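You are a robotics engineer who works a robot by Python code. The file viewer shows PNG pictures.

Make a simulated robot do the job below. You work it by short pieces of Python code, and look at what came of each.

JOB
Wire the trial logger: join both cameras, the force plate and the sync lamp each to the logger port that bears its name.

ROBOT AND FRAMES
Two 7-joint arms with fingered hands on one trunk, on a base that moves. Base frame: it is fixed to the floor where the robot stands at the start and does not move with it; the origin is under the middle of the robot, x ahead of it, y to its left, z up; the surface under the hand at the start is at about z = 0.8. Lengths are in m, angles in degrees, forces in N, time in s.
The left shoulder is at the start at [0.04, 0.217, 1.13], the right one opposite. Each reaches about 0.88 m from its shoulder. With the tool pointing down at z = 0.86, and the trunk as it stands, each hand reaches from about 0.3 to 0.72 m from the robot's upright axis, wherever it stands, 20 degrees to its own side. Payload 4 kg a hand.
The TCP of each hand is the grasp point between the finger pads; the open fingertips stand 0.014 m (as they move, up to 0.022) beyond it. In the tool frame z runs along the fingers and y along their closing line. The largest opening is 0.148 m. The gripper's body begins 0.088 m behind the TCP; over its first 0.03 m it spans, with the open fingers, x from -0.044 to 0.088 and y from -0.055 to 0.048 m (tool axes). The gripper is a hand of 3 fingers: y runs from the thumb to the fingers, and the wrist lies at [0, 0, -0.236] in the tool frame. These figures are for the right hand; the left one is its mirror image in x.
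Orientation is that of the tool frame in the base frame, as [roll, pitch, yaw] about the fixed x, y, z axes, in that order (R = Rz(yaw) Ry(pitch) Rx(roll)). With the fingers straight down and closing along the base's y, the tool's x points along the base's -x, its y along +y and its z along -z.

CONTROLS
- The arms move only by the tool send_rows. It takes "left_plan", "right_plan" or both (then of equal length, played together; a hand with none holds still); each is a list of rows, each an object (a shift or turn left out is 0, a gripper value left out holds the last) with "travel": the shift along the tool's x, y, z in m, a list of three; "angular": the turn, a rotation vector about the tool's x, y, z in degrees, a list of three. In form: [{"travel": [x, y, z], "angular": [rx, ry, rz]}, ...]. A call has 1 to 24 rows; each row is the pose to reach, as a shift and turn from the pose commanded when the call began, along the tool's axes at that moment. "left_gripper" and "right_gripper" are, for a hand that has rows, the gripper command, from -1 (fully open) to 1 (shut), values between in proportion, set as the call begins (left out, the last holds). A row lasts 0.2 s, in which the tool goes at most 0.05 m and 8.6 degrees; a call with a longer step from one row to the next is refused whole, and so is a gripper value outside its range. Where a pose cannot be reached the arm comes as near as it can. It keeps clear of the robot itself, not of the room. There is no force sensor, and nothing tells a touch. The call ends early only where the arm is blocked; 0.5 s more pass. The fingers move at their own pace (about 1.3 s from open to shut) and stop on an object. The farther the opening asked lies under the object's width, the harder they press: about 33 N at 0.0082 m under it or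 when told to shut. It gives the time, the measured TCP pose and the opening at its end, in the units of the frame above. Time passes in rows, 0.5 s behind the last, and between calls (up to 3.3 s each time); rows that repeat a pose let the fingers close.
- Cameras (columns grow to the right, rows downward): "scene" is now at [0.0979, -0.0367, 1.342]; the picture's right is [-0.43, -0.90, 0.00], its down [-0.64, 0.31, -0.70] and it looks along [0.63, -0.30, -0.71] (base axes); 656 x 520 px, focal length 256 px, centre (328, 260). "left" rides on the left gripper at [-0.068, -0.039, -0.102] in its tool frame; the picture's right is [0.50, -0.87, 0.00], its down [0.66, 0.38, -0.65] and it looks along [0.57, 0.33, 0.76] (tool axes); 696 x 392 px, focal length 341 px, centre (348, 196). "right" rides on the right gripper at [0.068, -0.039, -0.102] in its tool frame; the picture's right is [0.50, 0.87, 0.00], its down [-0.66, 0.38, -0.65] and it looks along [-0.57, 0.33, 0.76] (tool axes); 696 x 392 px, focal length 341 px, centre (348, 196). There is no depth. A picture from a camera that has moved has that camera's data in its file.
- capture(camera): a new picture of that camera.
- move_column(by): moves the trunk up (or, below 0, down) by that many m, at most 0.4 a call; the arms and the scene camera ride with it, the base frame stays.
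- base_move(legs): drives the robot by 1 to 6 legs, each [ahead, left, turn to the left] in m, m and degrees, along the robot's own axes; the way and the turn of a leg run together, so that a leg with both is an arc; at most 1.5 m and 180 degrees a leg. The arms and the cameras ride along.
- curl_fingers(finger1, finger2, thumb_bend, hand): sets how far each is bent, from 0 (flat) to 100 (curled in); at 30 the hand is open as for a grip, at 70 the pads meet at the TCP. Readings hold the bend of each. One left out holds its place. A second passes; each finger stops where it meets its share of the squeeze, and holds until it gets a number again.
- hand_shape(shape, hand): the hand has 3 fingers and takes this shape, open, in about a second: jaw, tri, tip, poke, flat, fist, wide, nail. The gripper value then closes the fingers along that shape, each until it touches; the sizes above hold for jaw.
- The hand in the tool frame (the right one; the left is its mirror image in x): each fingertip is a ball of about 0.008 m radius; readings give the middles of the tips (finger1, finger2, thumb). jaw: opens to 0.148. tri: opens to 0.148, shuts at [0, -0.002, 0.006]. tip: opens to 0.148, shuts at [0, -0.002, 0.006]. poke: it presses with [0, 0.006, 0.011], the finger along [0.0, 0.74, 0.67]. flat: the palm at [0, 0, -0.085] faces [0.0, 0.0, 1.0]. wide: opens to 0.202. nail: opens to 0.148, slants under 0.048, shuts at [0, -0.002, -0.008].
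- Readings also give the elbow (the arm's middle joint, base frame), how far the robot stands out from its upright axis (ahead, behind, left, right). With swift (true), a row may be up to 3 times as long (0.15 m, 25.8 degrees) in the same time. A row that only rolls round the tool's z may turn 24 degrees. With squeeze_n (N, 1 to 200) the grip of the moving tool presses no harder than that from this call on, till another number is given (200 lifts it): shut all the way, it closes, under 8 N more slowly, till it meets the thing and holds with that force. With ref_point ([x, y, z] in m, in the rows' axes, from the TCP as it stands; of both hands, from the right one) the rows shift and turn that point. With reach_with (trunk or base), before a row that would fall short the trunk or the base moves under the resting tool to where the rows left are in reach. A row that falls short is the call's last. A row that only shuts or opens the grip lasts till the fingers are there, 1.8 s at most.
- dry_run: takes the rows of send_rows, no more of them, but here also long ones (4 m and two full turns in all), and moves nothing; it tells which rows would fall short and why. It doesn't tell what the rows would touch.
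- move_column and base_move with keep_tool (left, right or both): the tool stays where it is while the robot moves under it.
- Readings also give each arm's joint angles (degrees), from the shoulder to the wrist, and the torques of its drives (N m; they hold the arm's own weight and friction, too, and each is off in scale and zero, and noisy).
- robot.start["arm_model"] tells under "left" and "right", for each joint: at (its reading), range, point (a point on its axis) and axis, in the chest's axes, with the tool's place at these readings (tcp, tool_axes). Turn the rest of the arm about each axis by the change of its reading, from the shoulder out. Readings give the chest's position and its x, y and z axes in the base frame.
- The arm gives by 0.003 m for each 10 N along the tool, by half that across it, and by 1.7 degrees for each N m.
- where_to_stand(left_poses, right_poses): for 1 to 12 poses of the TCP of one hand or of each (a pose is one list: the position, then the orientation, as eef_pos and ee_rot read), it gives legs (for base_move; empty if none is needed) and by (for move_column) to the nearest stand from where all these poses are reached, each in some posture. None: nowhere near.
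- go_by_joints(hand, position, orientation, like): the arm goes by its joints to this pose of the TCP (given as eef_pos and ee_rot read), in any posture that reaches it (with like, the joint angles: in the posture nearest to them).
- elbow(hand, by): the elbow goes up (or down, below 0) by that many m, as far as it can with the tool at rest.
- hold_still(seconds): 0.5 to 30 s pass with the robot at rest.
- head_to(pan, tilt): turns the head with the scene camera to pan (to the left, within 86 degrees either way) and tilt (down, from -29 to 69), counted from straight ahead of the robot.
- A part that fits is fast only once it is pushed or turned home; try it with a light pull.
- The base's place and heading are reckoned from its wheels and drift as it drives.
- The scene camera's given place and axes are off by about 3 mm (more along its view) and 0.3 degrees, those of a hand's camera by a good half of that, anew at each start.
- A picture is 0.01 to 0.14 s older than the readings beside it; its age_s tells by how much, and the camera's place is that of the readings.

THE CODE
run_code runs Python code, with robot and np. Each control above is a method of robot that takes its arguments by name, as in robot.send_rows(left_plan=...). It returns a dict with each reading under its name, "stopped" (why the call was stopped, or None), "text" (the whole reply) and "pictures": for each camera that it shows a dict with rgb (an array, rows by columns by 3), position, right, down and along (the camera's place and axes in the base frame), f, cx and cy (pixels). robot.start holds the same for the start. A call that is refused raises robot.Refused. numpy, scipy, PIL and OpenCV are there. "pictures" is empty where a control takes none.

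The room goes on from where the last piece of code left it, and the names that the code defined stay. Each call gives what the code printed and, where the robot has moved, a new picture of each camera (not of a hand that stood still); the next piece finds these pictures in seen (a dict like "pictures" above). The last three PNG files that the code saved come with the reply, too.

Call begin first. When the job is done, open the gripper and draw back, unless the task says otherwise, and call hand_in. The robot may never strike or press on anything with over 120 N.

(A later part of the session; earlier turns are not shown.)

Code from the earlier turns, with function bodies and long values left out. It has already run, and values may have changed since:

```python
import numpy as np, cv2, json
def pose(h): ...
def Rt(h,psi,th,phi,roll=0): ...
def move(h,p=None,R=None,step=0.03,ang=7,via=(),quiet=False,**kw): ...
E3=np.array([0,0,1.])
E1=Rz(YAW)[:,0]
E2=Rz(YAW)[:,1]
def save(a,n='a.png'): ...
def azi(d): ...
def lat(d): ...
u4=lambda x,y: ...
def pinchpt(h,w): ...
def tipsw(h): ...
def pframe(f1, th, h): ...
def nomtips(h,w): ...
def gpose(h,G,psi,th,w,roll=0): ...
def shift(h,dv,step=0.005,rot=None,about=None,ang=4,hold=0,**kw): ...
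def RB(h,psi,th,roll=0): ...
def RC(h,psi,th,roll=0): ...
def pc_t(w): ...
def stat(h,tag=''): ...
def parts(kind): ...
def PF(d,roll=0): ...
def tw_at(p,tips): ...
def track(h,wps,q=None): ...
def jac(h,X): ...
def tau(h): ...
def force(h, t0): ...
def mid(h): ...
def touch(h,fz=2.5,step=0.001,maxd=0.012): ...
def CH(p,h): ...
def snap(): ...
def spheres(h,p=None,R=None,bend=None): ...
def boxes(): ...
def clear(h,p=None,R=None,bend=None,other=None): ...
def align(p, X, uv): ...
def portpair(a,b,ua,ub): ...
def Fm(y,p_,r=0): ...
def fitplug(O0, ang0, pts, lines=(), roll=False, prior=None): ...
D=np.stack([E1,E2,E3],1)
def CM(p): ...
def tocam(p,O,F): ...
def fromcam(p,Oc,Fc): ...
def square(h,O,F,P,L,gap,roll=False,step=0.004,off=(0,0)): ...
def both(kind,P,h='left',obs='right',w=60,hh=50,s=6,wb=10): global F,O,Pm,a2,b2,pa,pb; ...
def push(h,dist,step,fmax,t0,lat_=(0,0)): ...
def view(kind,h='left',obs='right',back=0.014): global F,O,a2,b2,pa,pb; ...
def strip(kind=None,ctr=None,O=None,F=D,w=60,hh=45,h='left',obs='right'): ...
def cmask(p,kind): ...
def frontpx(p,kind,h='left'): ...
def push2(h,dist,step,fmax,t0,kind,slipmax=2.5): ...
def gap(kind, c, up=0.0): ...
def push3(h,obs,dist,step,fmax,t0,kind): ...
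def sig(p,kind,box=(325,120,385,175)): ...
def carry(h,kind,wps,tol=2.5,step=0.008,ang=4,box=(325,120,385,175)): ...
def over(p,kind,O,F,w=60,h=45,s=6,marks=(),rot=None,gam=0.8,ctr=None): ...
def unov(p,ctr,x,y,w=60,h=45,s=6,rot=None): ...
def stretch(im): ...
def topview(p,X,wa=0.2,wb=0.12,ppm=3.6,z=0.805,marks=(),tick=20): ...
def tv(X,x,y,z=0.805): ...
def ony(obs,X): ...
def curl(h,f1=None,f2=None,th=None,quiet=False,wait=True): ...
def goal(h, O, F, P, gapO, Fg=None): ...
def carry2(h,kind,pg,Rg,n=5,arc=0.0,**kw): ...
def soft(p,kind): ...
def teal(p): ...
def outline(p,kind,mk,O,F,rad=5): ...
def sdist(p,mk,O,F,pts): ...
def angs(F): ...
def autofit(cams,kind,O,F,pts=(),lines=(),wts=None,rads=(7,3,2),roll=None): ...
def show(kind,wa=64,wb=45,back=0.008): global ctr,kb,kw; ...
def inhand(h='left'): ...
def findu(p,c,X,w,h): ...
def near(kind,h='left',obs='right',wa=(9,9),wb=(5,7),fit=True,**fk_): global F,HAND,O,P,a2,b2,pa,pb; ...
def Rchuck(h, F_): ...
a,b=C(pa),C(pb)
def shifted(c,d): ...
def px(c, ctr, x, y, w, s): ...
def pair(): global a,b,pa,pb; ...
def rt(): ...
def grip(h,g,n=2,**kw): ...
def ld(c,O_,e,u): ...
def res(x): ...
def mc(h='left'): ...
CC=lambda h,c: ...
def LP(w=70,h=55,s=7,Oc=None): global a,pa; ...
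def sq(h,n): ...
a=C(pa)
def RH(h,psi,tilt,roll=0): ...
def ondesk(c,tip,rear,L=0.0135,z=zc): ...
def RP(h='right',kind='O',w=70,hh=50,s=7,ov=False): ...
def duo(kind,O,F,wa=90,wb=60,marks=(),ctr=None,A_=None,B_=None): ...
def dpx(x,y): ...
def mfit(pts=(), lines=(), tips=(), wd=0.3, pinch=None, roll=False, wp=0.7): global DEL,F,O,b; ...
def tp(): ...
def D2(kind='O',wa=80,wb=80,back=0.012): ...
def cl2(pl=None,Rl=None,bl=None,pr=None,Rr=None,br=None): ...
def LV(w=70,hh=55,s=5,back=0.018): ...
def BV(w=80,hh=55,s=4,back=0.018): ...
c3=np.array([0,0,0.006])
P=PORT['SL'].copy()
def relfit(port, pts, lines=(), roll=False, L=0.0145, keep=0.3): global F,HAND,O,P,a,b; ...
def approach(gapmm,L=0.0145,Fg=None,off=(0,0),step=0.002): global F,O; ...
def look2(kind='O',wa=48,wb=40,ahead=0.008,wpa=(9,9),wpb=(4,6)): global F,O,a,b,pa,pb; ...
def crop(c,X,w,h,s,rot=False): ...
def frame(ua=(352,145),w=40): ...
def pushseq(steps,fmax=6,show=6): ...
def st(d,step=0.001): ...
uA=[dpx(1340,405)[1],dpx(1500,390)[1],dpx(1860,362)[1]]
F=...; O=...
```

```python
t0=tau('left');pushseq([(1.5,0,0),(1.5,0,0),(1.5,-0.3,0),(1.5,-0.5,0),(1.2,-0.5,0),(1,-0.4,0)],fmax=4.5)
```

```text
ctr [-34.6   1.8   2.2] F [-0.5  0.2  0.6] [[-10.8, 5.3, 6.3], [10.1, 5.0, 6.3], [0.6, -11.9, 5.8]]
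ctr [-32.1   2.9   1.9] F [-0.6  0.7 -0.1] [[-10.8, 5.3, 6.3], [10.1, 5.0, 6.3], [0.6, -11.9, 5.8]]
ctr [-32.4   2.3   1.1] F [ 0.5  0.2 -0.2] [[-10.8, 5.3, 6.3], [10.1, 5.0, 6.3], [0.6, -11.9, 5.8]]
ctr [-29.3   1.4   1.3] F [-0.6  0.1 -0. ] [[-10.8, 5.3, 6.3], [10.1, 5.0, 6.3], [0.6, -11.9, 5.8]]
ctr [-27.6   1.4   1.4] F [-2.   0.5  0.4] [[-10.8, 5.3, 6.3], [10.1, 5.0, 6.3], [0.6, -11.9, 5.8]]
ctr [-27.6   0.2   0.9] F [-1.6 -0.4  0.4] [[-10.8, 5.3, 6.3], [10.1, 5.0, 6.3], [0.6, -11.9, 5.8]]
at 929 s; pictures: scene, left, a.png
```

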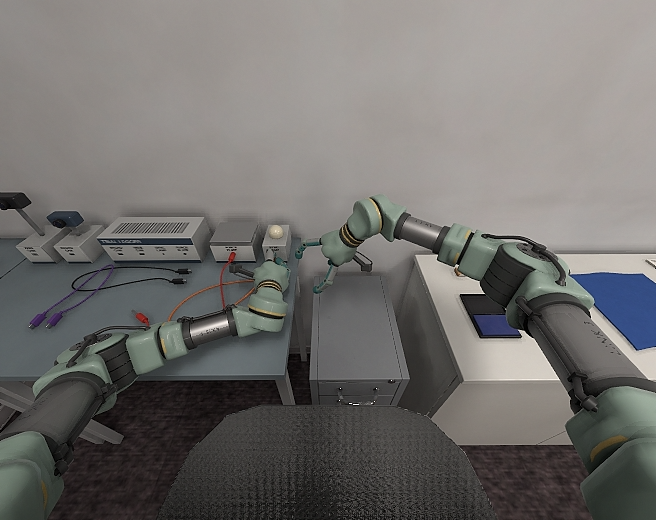

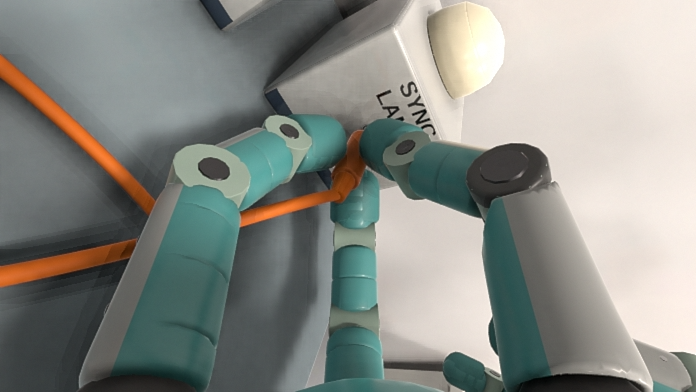

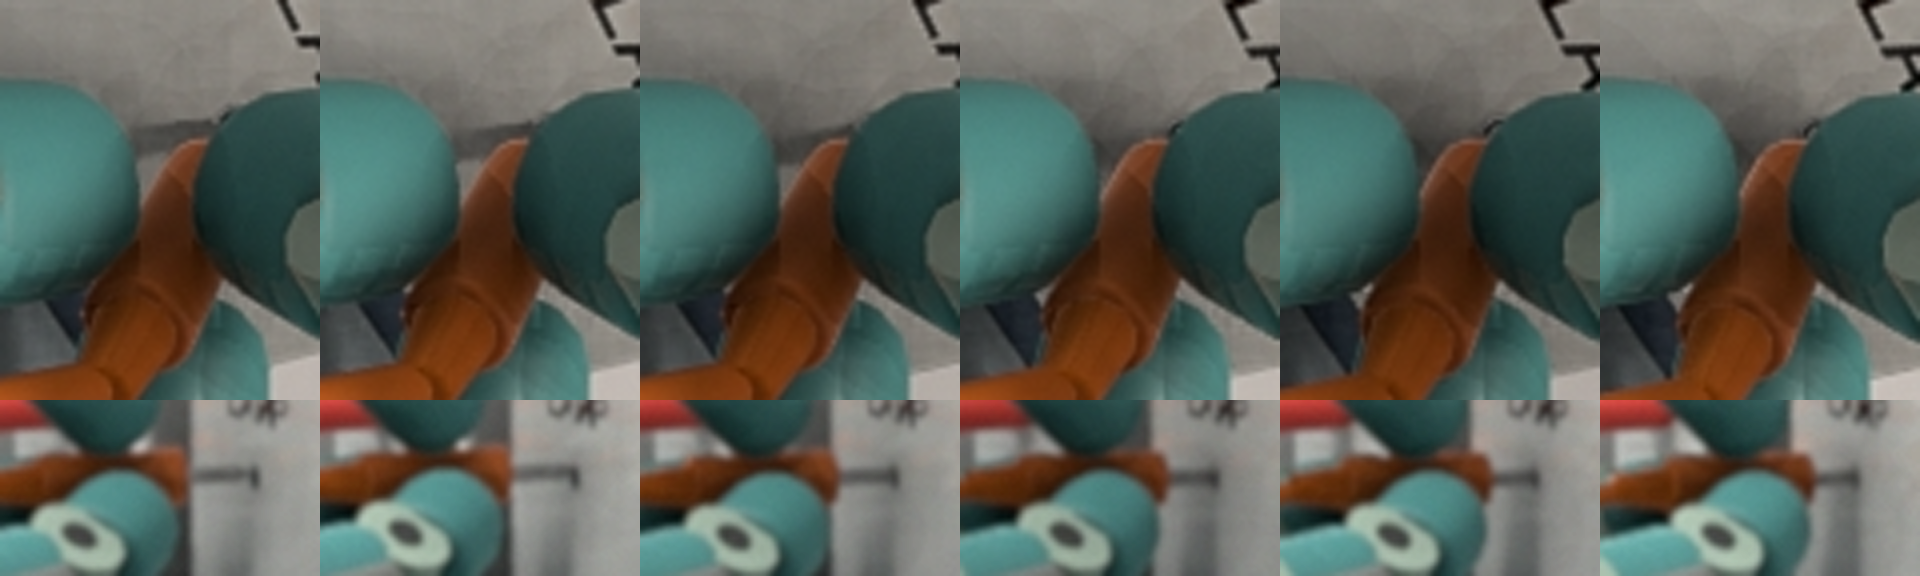

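```python
ims=[]
st((1.5,0,-0.5));st((0.5,0,-2.5))
curl('left',None,None,64);st((0,0,-2));st((0,0,-2));st((0,0,-2))
save(np.hstack(ims))
```

```text
[[-30.7, 12.5, -4.6], [-28.1, -8.2, -4.5], [-25.5, 1.5, 12.1]] [-2.3  0.5  0.3]
[[-28.7, 10.3, -7.0], [-26.1, -10.4, -7.0], [-24.6, -0.6, 8.9]] [-1.5 -0.3  1.2]
bend [68.0, 67.0, 64.0] tips [[-11.7, 6.7, 6.0], [10.9, 5.6, 5.7], [0.0, -20.0, 5.3]]
[[-27.6, 12.5, -10.4], [-25.2, -9.3, -9.4], [-20.2, 1.3, 15.4]] [0.  0.2 0. ]
[[-27.0, 9.5, -11.8], [-25.1, -10.4, -11.9], [-20.1, 0.2, 12.9]] [0.7 0.1 0. ]
[[-27.2, 8.4, -13.2], [-25.3, -11.5, -13.3], [-20.3, -0.9, 11.5]] [1.  0.2 0.1]
at 935 s; pictures: scene, left, a.png
```

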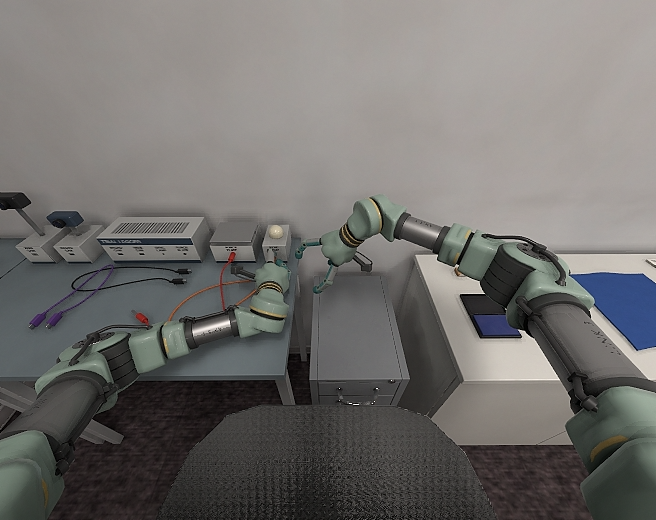

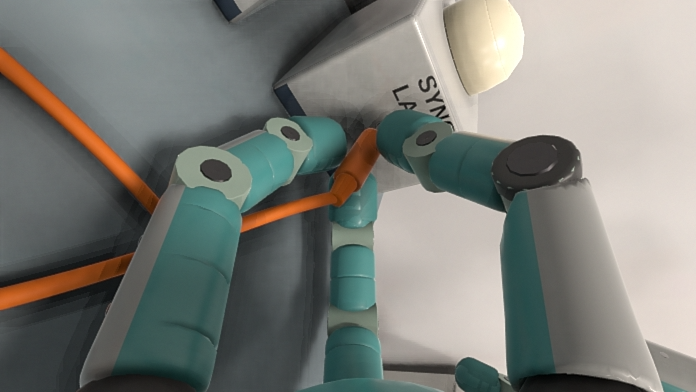

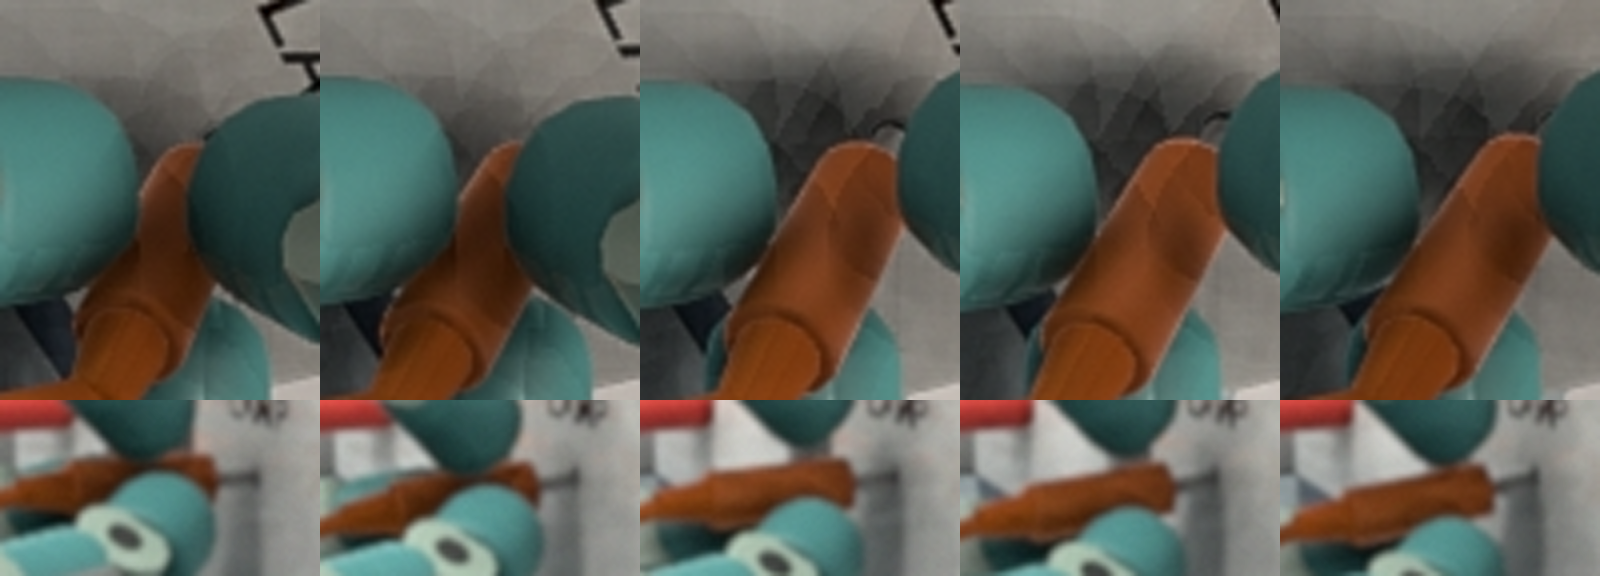

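```python
ims=[]
for k in range(3):
    st((-4,0.3,-1.0),step=0.0015)
save(np.hstack(ims));print(clear('left'))
```

```text
[[-30.8, 9.6, -15.5], [-28.9, -10.3, -15.6], [-23.9, 0.3, 9.2]] [ 2.1 -0.2 -0.4]
[[-35.0, 9.2, -15.8], [-33.1, -10.7, -15.9], [-28.1, -0.1, 8.9]] [ 2.8 -0.4 -0.4]
[[-39.8, 10.3, -17.3], [-37.9, -9.6, -17.4], [-32.9, 1.0, 7.4]] [ 3.2 -0.5 -0.2]
{'desk': 5, 'SL': 20, 'other': 54}
at 938 s; pictures: scene, left, a.png
```

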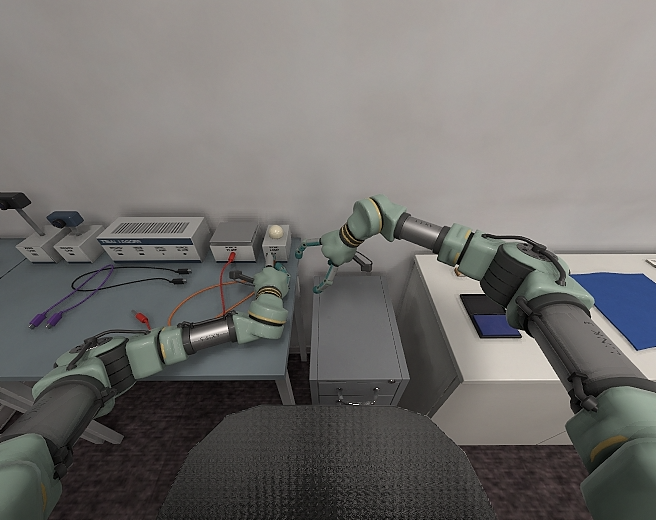

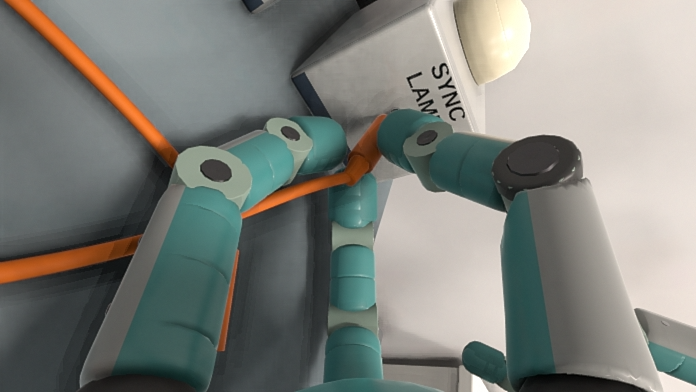

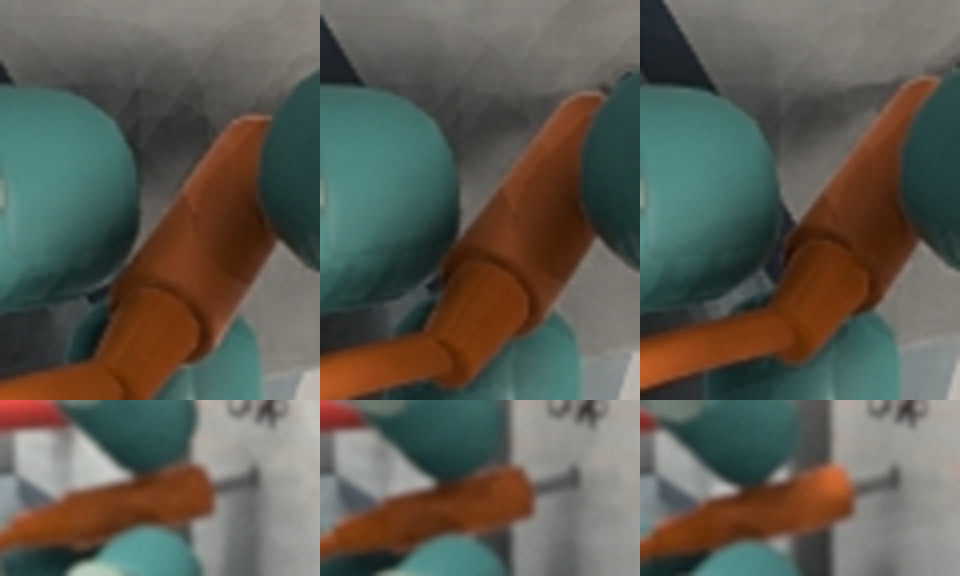

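```python
ims=[]
st((-6.5,0,-1.0),step=0.0015)
curl('left',69.3,69.3,63);ims.append(frame())
c_=tipsw('left')[:2].mean(0);print(np.round((c_-P)@D*1e3,1))
shift('left',D@np.array([0.0003,0,0.005]),rot=-E2*2-E3*2,about=c_,step=0.001,ang=1);ims.append(frame())
c_=tipsw('left')[:2].mean(0);print(np.round((c_-P)@D*1e3,1))
shift('left',D@np.array([0.0003,0,0.005]),rot=-E2*2-E3*2,about=c_,step=0.001,ang=1);ims.append(frame())
print(np.round((tipsw('left')-P)@D*1e3,1).tolist(),clear('left'))
save(np.hstack(ims))
```

```text
[[-46.4, 11.3, -18.0], [-44.5, -8.6, -18.1], [-39.5, 2.0, 6.7]] [ 3.7  0.2 -0.8]
bend [68.0, 69.0, 63.0] tips [[-9.0, 5.0, 5.8], [9.1, 5.5, 6.0], [0.2, -20.8, 5.8]]
[-45.2   1.2 -17.7]
[-44.6   1.7 -13.1]
[[-44.0, 10.1, -7.2], [-42.9, -7.9, -7.7], [-38.8, 1.1, 18.2]] {'desk': 12, 'SL': 26, 'other': 52}
at 944 s; pictures: scene, left, a.png
```

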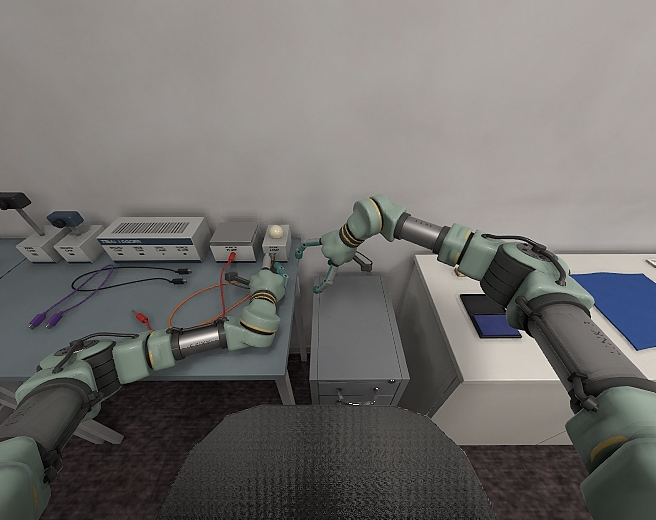

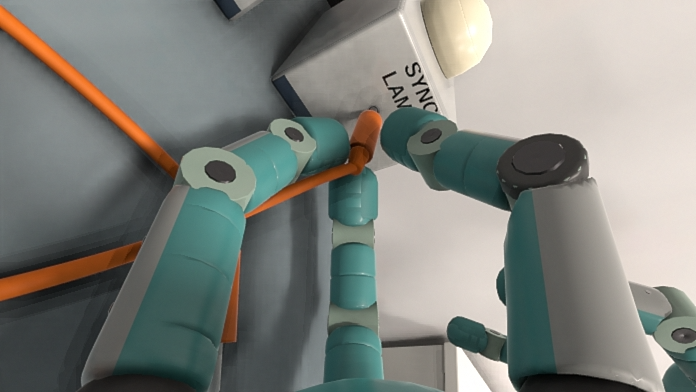

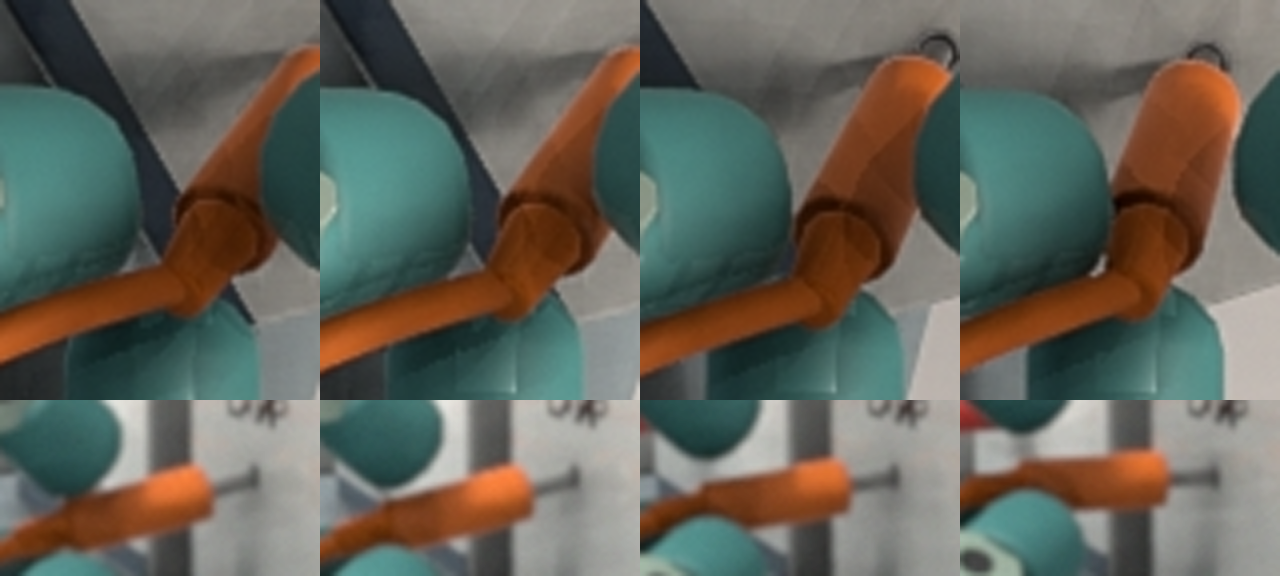

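```python
shift('left',D@np.array([0,-0.0008,0.0018]),step=0.001,squeeze_n=10)
curl('left',None,None,67.5);curl('left',None,None,69.2)
t0=tau('left');pushseq([(0.5,0,0.5),(1.5,0,0),(1.5,0,0),(1.5,0,0),(1.5,0,0)],fmax=9)
```

```text
bend [69.0, 68.0, 68.0] tips [[-7.8, 4.3, 6.1], [11.2, 3.8, 6.8], [-0.3, -12.2, 6.6]]
bend [68.0, 70.0, 69.0] tips [[-9.9, 4.5, 5.7], [7.9, 4.8, 4.5], [0.3, -9.1, 5.9]]
ctr [-43.8   0.8  -0. ] F [ 4.2 -0.4 -0.8] [[-9.9, 4.5, 5.7], [7.9, 4.8, 4.5], [0.3, -9.1, 5.9]]
ctr [-41.4  -0.4  -1.2] F [ 1.6 -0.3 -0.5] [[-7.7, 6.9, 5.9], [12.2, 5.3, 7.9], [0.2, -9.4, 7.2]]
ctr [-41.2   3.7   1.7] F [ 0.9 -0.2 -0.8] [[-12.1, 3.6, 6.4], [5.6, 6.7, 4.9], [-0.2, -10.9, 5.6]]
ctr [-39.9  -2.9   0.9] F [-0.1 -1.  -0.8] [[-6.3, 6.8, 6.0], [12.1, 2.6, 6.2], [-0.2, -10.9, 5.6]]
ctr [-37.6   1.5   0.9] F [-1.  -0.3 -0.3] [[-12.3, 3.9, 6.2], [7.4, 5.9, 5.1], [0.4, -9.3, 5.3]]
at 953 s; pictures: scene, left, a.png
```

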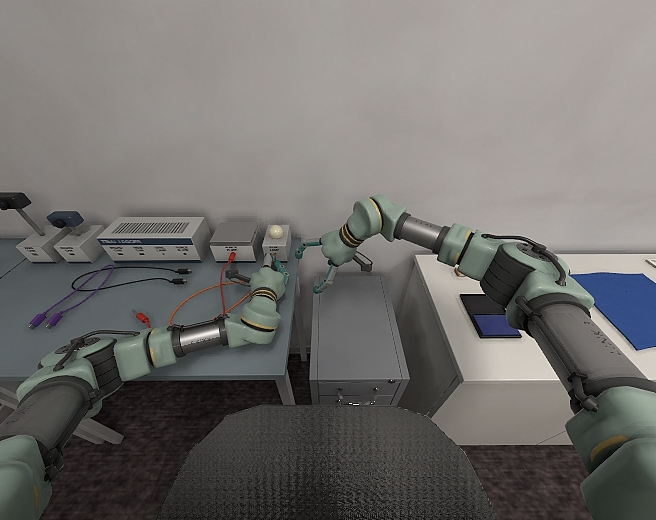

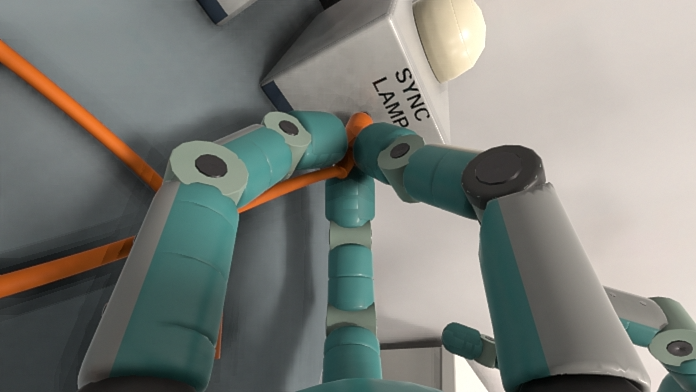

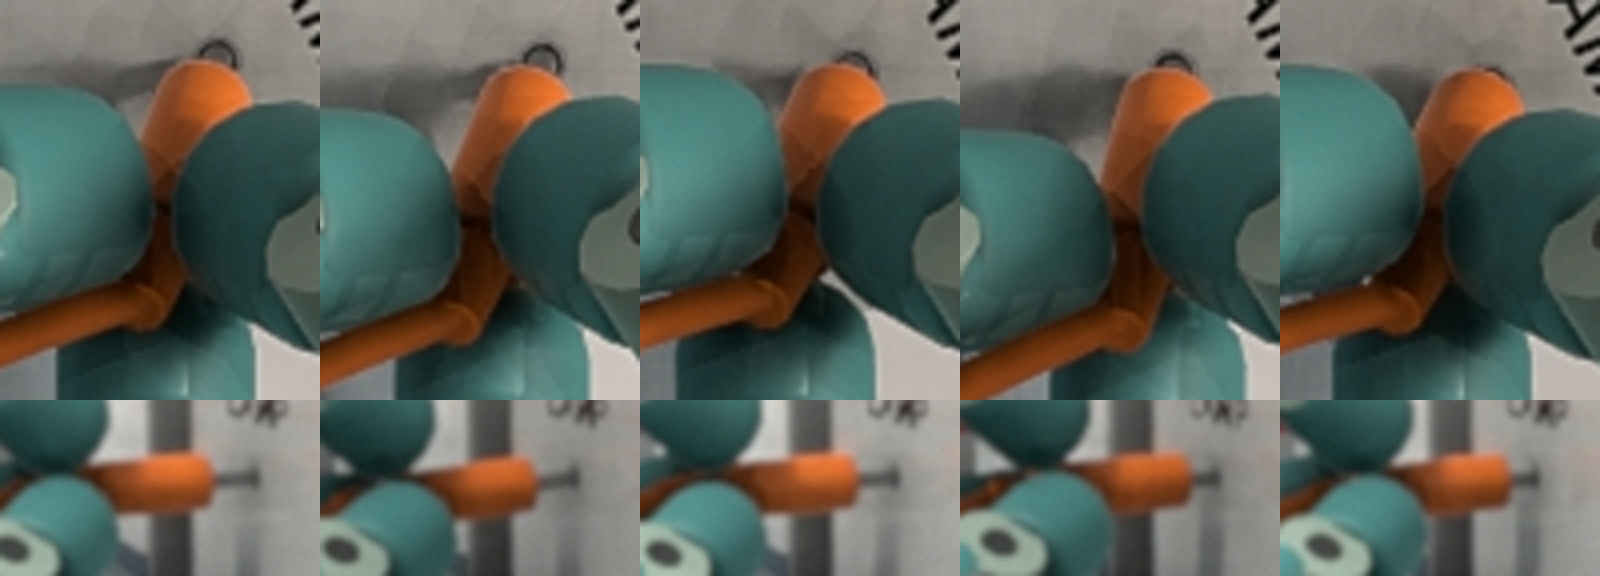

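```python
pushseq([(1.5,0,0)]*6,fmax=9)
```

```text
ctr [-37.3   0.3   0.5] F [-1.7 -0.3 -0.6] [[-9.3, 7.8, 7.7], [9.4, 4.8, 6.8], [0.9, -10.0, 6.2]]
ctr [-36.1  -0.4  -0.6] F [-4.8 -0.3 -0.3] [[-8.5, 7.6, 6.2], [9.1, 3.6, 6.7], [-0.3, -10.9, 5.8]]
ctr [-34.6  -1.1  -1.5] F [-6.2  0.1 -0.6] [[-8.2, 9.3, 6.9], [9.1, 3.6, 6.7], [-0.3, -10.9, 5.8]]
ctr [-32.9  -0.2  -1.5] F [-6.5  0.1  0.1] [[-11.1, 6.9, 6.5], [9.1, 3.6, 6.7], [-0.8, -9.9, 6.9]]
ctr [-29.1   0.2   2.6] F [-1.8 -0.   0.3] [[-11.6, -0.7, 5.6], [11.0, 4.4, 6.8], [0.2, -12.2, 7.3]]
ctr [-26.8   0.6   2.1] F [-1.2 -0.5  0.1] [[-11.6, -0.2, 6.2], [11.0, 4.4, 6.8], [0.6, -11.2, 7.7]]
at 958 s; pictures: scene, left, a.png
```

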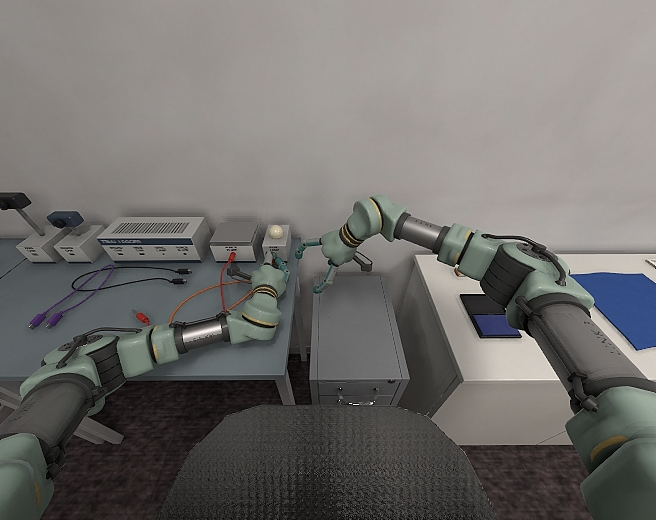

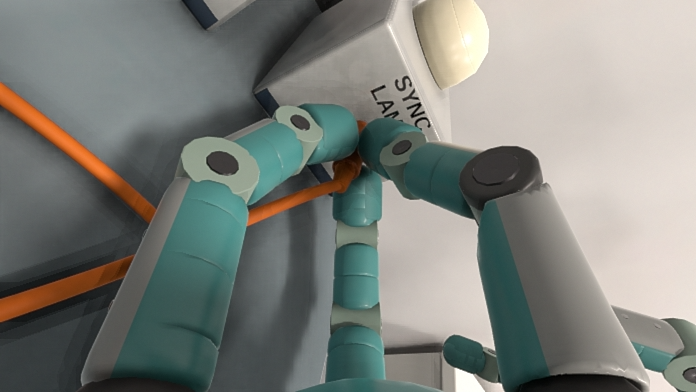

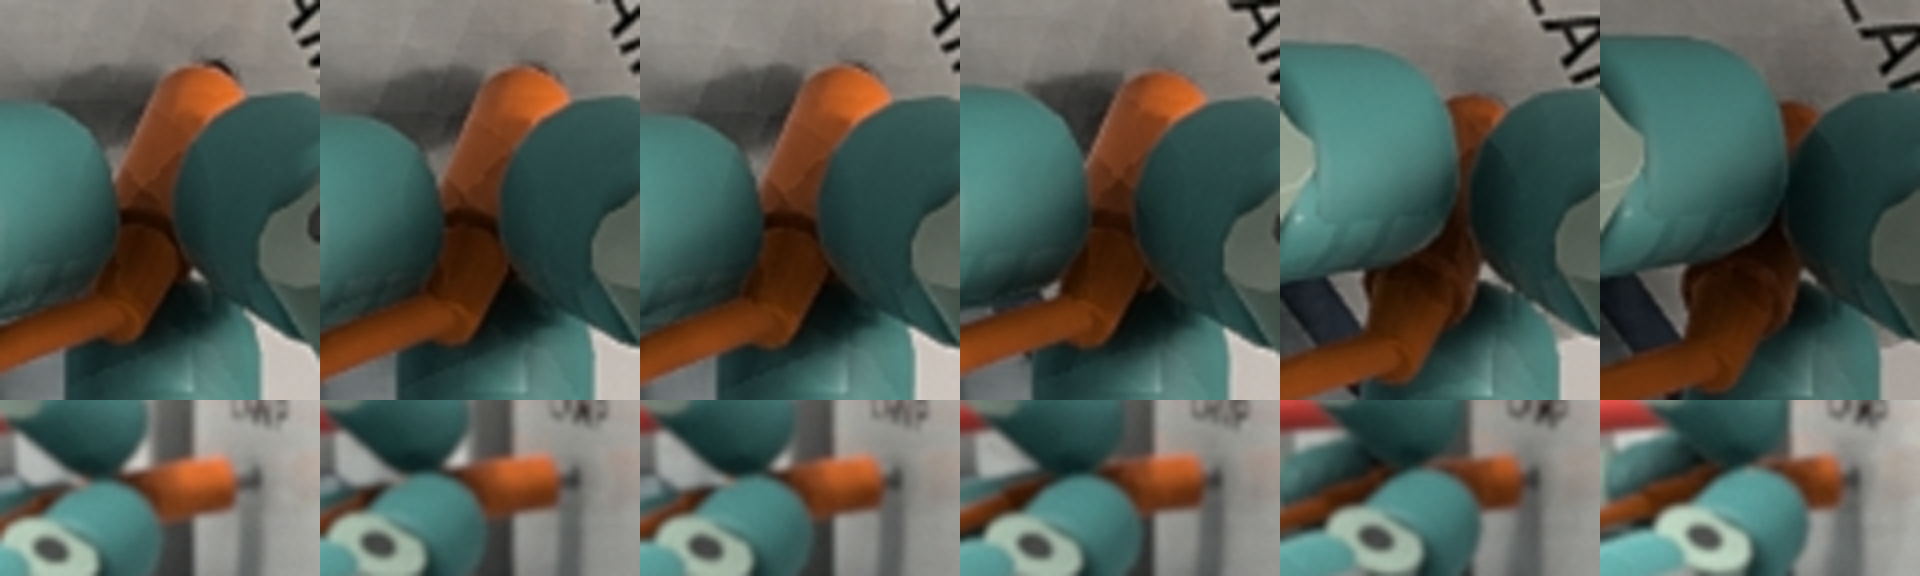

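```python
curl('left',63,63,62)
shift('left',D@np.array([-0.014,0,-0.001]),step=0.003)
look2(wa=60,wb=40,ahead=0.0,wpa=(3,3))
O=P-E1*0.003;F=Fm(0,3);duo('O',O,F,wa=60,wb=40,marks=[P],ctr=O-E1*0.01)
```

```text
bend [63.0, 63.0, 62.0] tips [[-17.8, 9.9, 6.5], [17.9, 9.9, 5.8], [0.6, -23.1, 5.6]]
no port in a
tip by own camera [-9.8 -5.3  1.8]
at 962 s; pictures: scene, left, a.png
```

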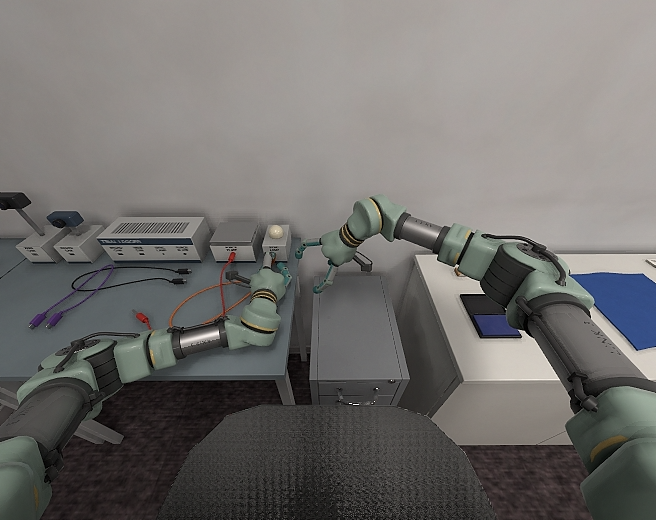

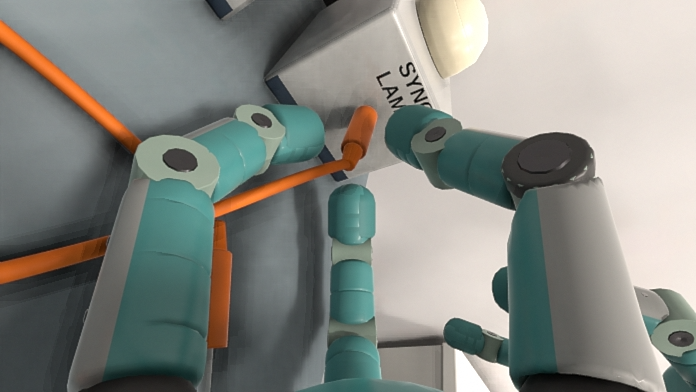

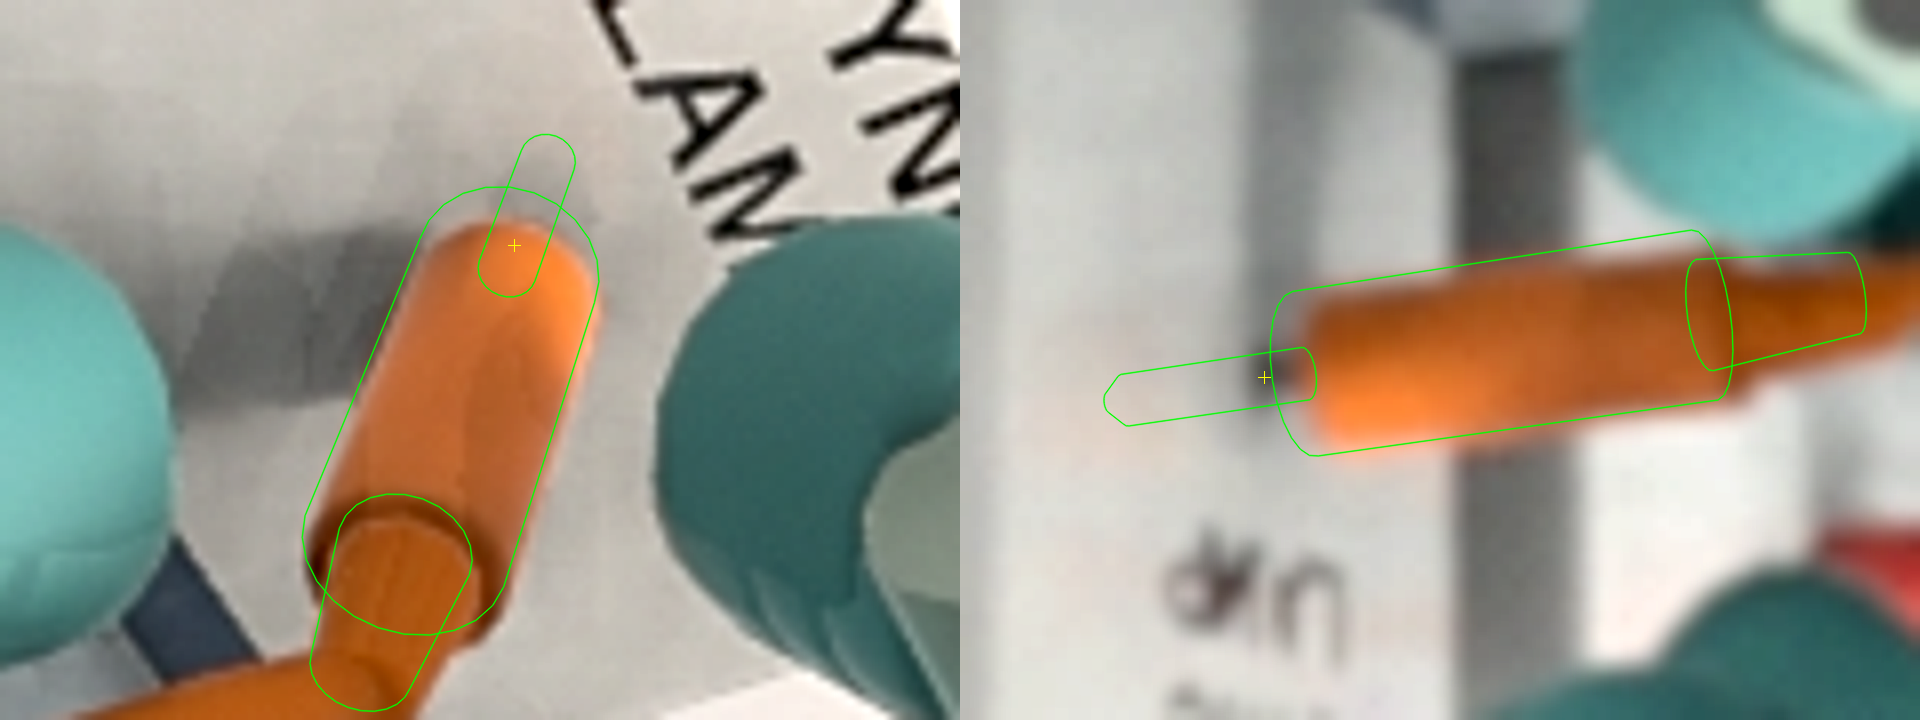

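```python
p_,R_=pose('left');c_=p_+R_@c3;print(np.round((c_-P)@D*1e3,1),np.round(R_[:,2]@D,3))
Rl=RH('left',0,8.5);G=P+D@np.array([-0.0405,0,0.0005])
print(clear('left',G-Rl@c3,Rl,bend=(69,69,69)))
move('left',G-Rl@c3,Rl,step=0.002,ang=1,squeeze_n=22)
curl('left',68,68,67.5);ims=[frame()]
curl('left',69.4,69.4,69);ims.append(frame())
st((0.7,0,1.0));t0=tau('left');save(np.hstack(ims))
```

```text
[-41.   -0.7  -0.4] [ 0.982  0.048 -0.182]
{'desk': 11, 'SL': 29, 'other': 51}
left at [ 0.6163 -0.5777  0.8413] err mm [ 0.4  0.8 -0.3] deg [-0.1  0.   0.2] q [51.0, 35.3, -82.4, 104.4, -4.9, -81.8, -62.0]
bend [68.0, 68.0, 67.0] tips [[-9.6, 5.9, 6.4], [9.7, 6.6, 5.9], [-0.6, -13.6, 5.6]]
bend [69.0, 69.0, 70.0] tips [[-8.3, 6.0, 5.4], [8.4, 5.2, 6.1], [0.0, -8.7, 5.9]]
[[-41.4, 9.5, -5.5], [-40.5, -7.2, -4.8], [-38.7, 1.2, 8.9]] [ 1.8 -0.2  0.2]
at 967 s; pictures: scene, left, a.png
```

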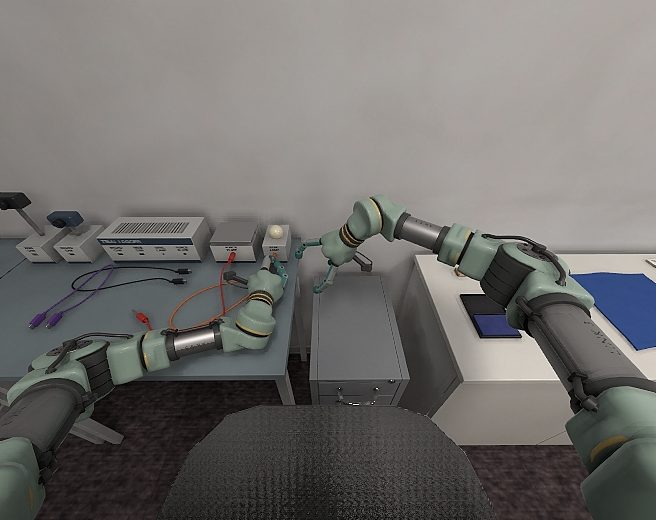

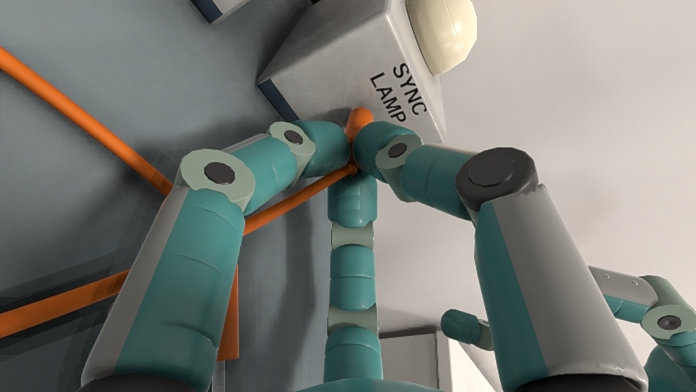

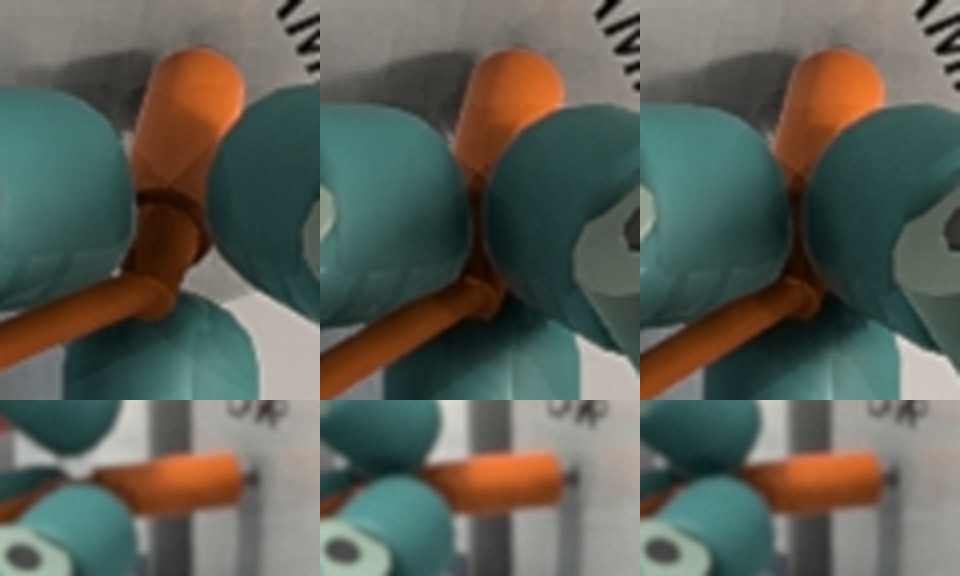

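```python
pushseq([(1.2,-0.4,0.8),(1.2,0,0.5),(1.2,0,0),(1.2,0,0),(1.2,0,0),(1.2,0,0)],fmax=13)
```

```text
ctr [-39.7   0.6   0.4] F [-2.9  0.4 -0.7] [[-8.3, 6.0, 5.4], [8.4, 5.2, 6.1], [0.0, -8.7, 5.9]]
ctr [-40.    1.1   0.8] F [-2.5 -0.1 -0.2] [[-8.3, 6.0, 5.4], [8.4, 5.2, 6.1], [0.0, -8.7, 5.9]]
ctr [-38.    1.    2.2] F [-3.3 -0.1 -0.7] [[-9.9, 5.5, 7.3], [9.6, 5.0, 6.9], [0.0, -9.9, 5.9]]
ctr [-36.8   1.6   1.6] F [-4.3 -0.2 -0.6] [[-10.0, 5.3, 5.8], [9.0, 6.2, 6.2], [0.0, -9.9, 5.9]]
ctr [-35.8   1.1   2.3] F [-4.8 -1.2 -1.2] [[-11.7, 5.4, 6.6], [6.5, 5.9, 5.5], [-0.2, -11.6, 6.1]]
ctr [-36.3  -0.9   2. ] F [-5.6  0.1 -1.1] [[-6.9, 5.3, 7.3], [12.3, 5.0, 6.8], [-0.3, -10.3, 4.4]]
at 972 s; pictures: scene, left, a.png
```

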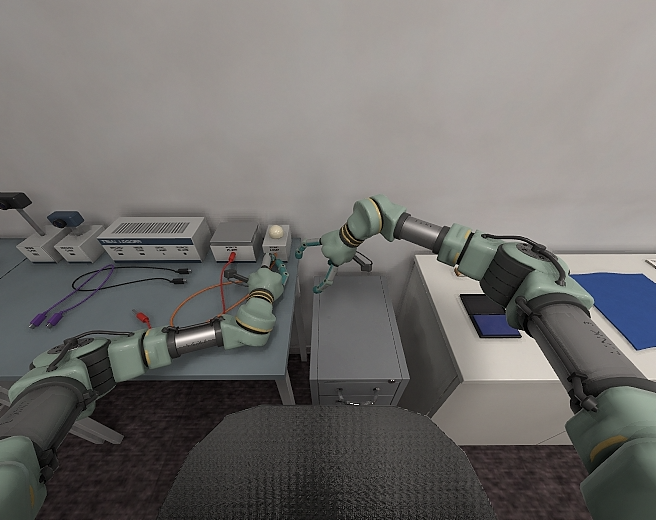

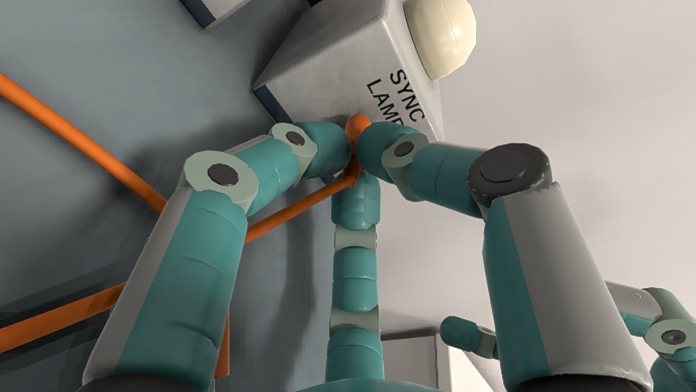

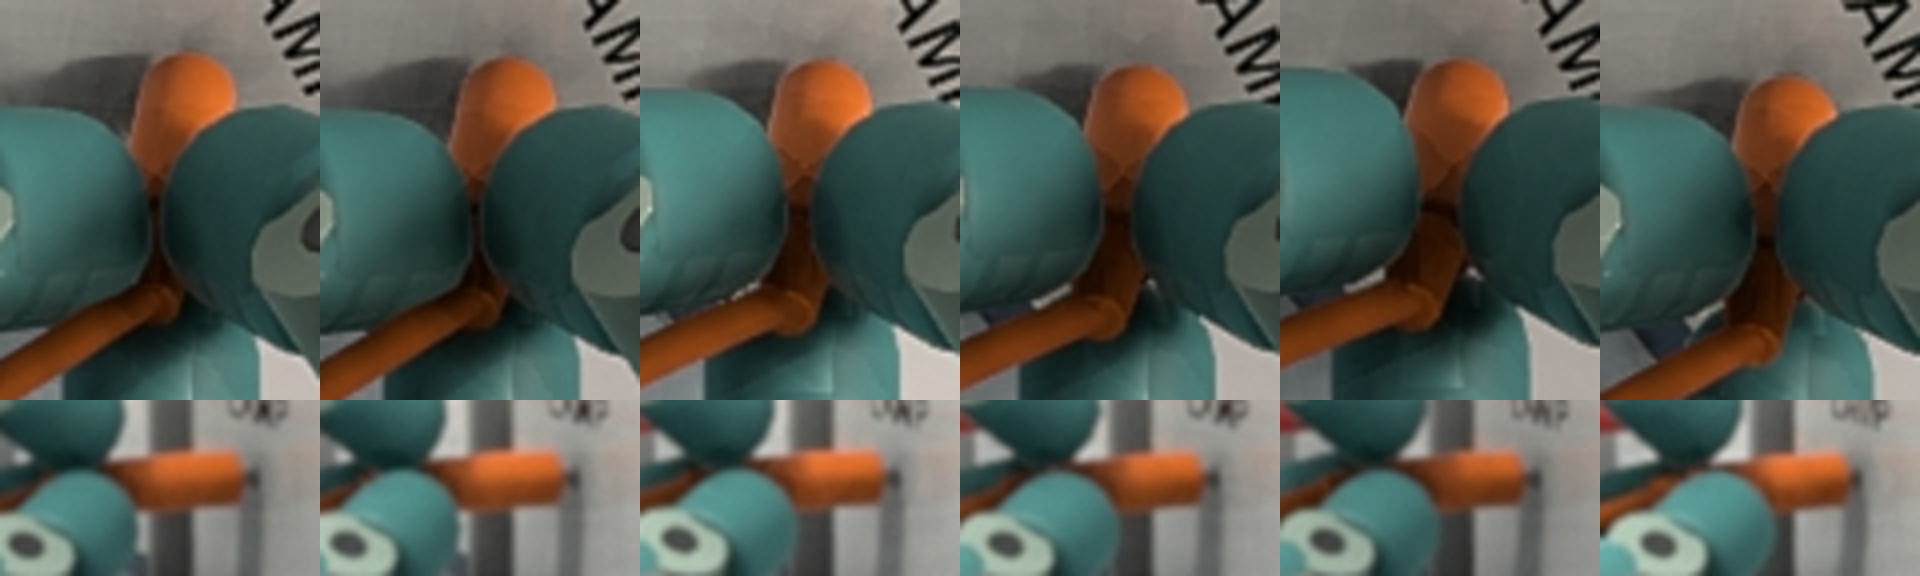

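```python
pushseq([(1.2,0,0)]*5,fmax=14)
```

```text
ctr [-32.2   0.3   3.8] F [-1.2 -2.  -0.6] [[-15.0, 3.5, 6.2], [9.8, 2.9, 7.8], [0.5, -11.6, 4.9]]
ctr [-29.8  -1.2   2.3] F [-3.7 -0.4 -0.4] [[-6.5, 9.8, 8.2], [11.5, 1.8, 9.5], [0.2, -11.0, 7.0]]
ctr [-29.6  -3.8   2.2] F [-4.6  0.5 -1.4] [[-4.2, 10.9, 7.2], [12.4, 1.7, 7.6], [0.2, -11.0, 7.0]]
ctr [-28.7  -0.1   6.8] F [-1.1 -1.9  0.1] [[-12.1, -3.0, 4.5], [10.3, 2.2, 7.3], [0.6, -8.8, 3.7]]
ctr [-26.8  -0.4   0.4] F [-2.3 -2.7 -0.2] [[-7.7, 14.7, 7.8], [9.6, 2.1, 8.1], [-0.4, -10.4, 7.2]]
at 975 s; pictures: scene, left, a.png
```

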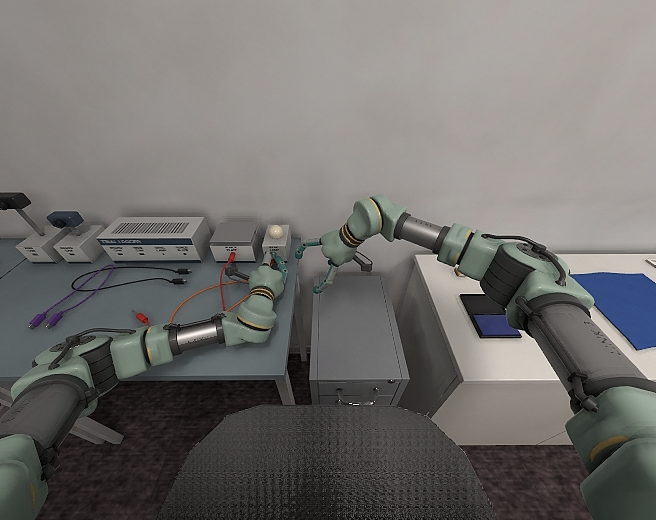

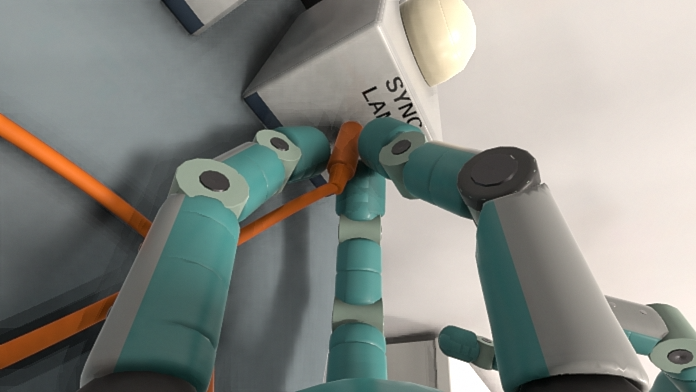

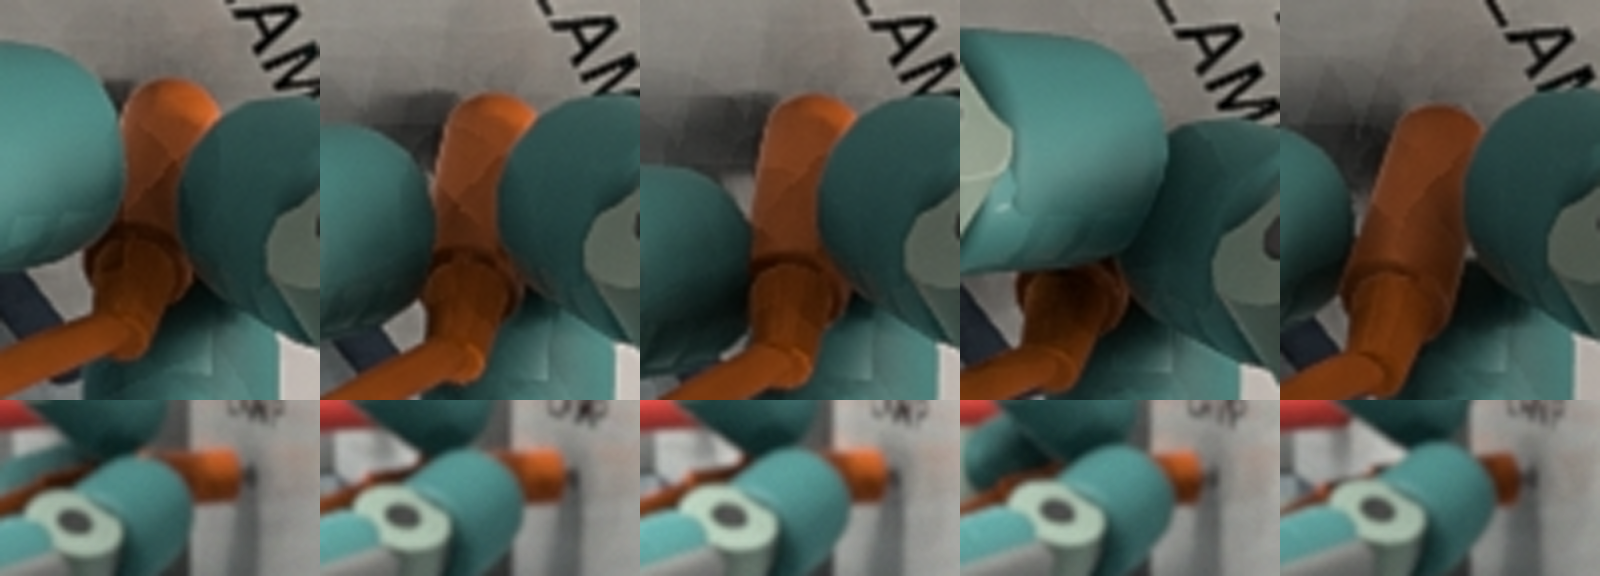

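```python
curl('left',61,61,61)
shift('left',D@np.array([-0.022,0,0.0]),step=0.004,squeeze_n=10)
Ro2=Rt('right',88,35,178);po2=P-0.012*E1-0.085*E2+np.array([0,0,0.008])
print(clear('right',po2,Ro2))
po2=P-0.03*E1-0.10*E2+np.array([0,0,0.012]);print(clear('right',po2,Ro2))
look2(wa=60,wb=40,ahead=0.0,wpa=(3,3))
O=P-E1*0.003;F=Fm(0,3);duo('O',O,F,wa=60,wb=40,marks=[P],ctr=O-E1*0.01)
```

```text
bend [61.0, 61.0, 60.0] tips [[-21.8, 13.2, 6.4], [20.8, 12.6, 5.5], [-0.1, -25.4, 6.6]]
{'desk': 12, 'SL': 0, 'other': 33}
{'desk': 16, 'SL': 23, 'other': 36}
no port in a
tip by own camera [-18.5  -4.2   5.8]
at 980 s; pictures: scene, left, a.png
```

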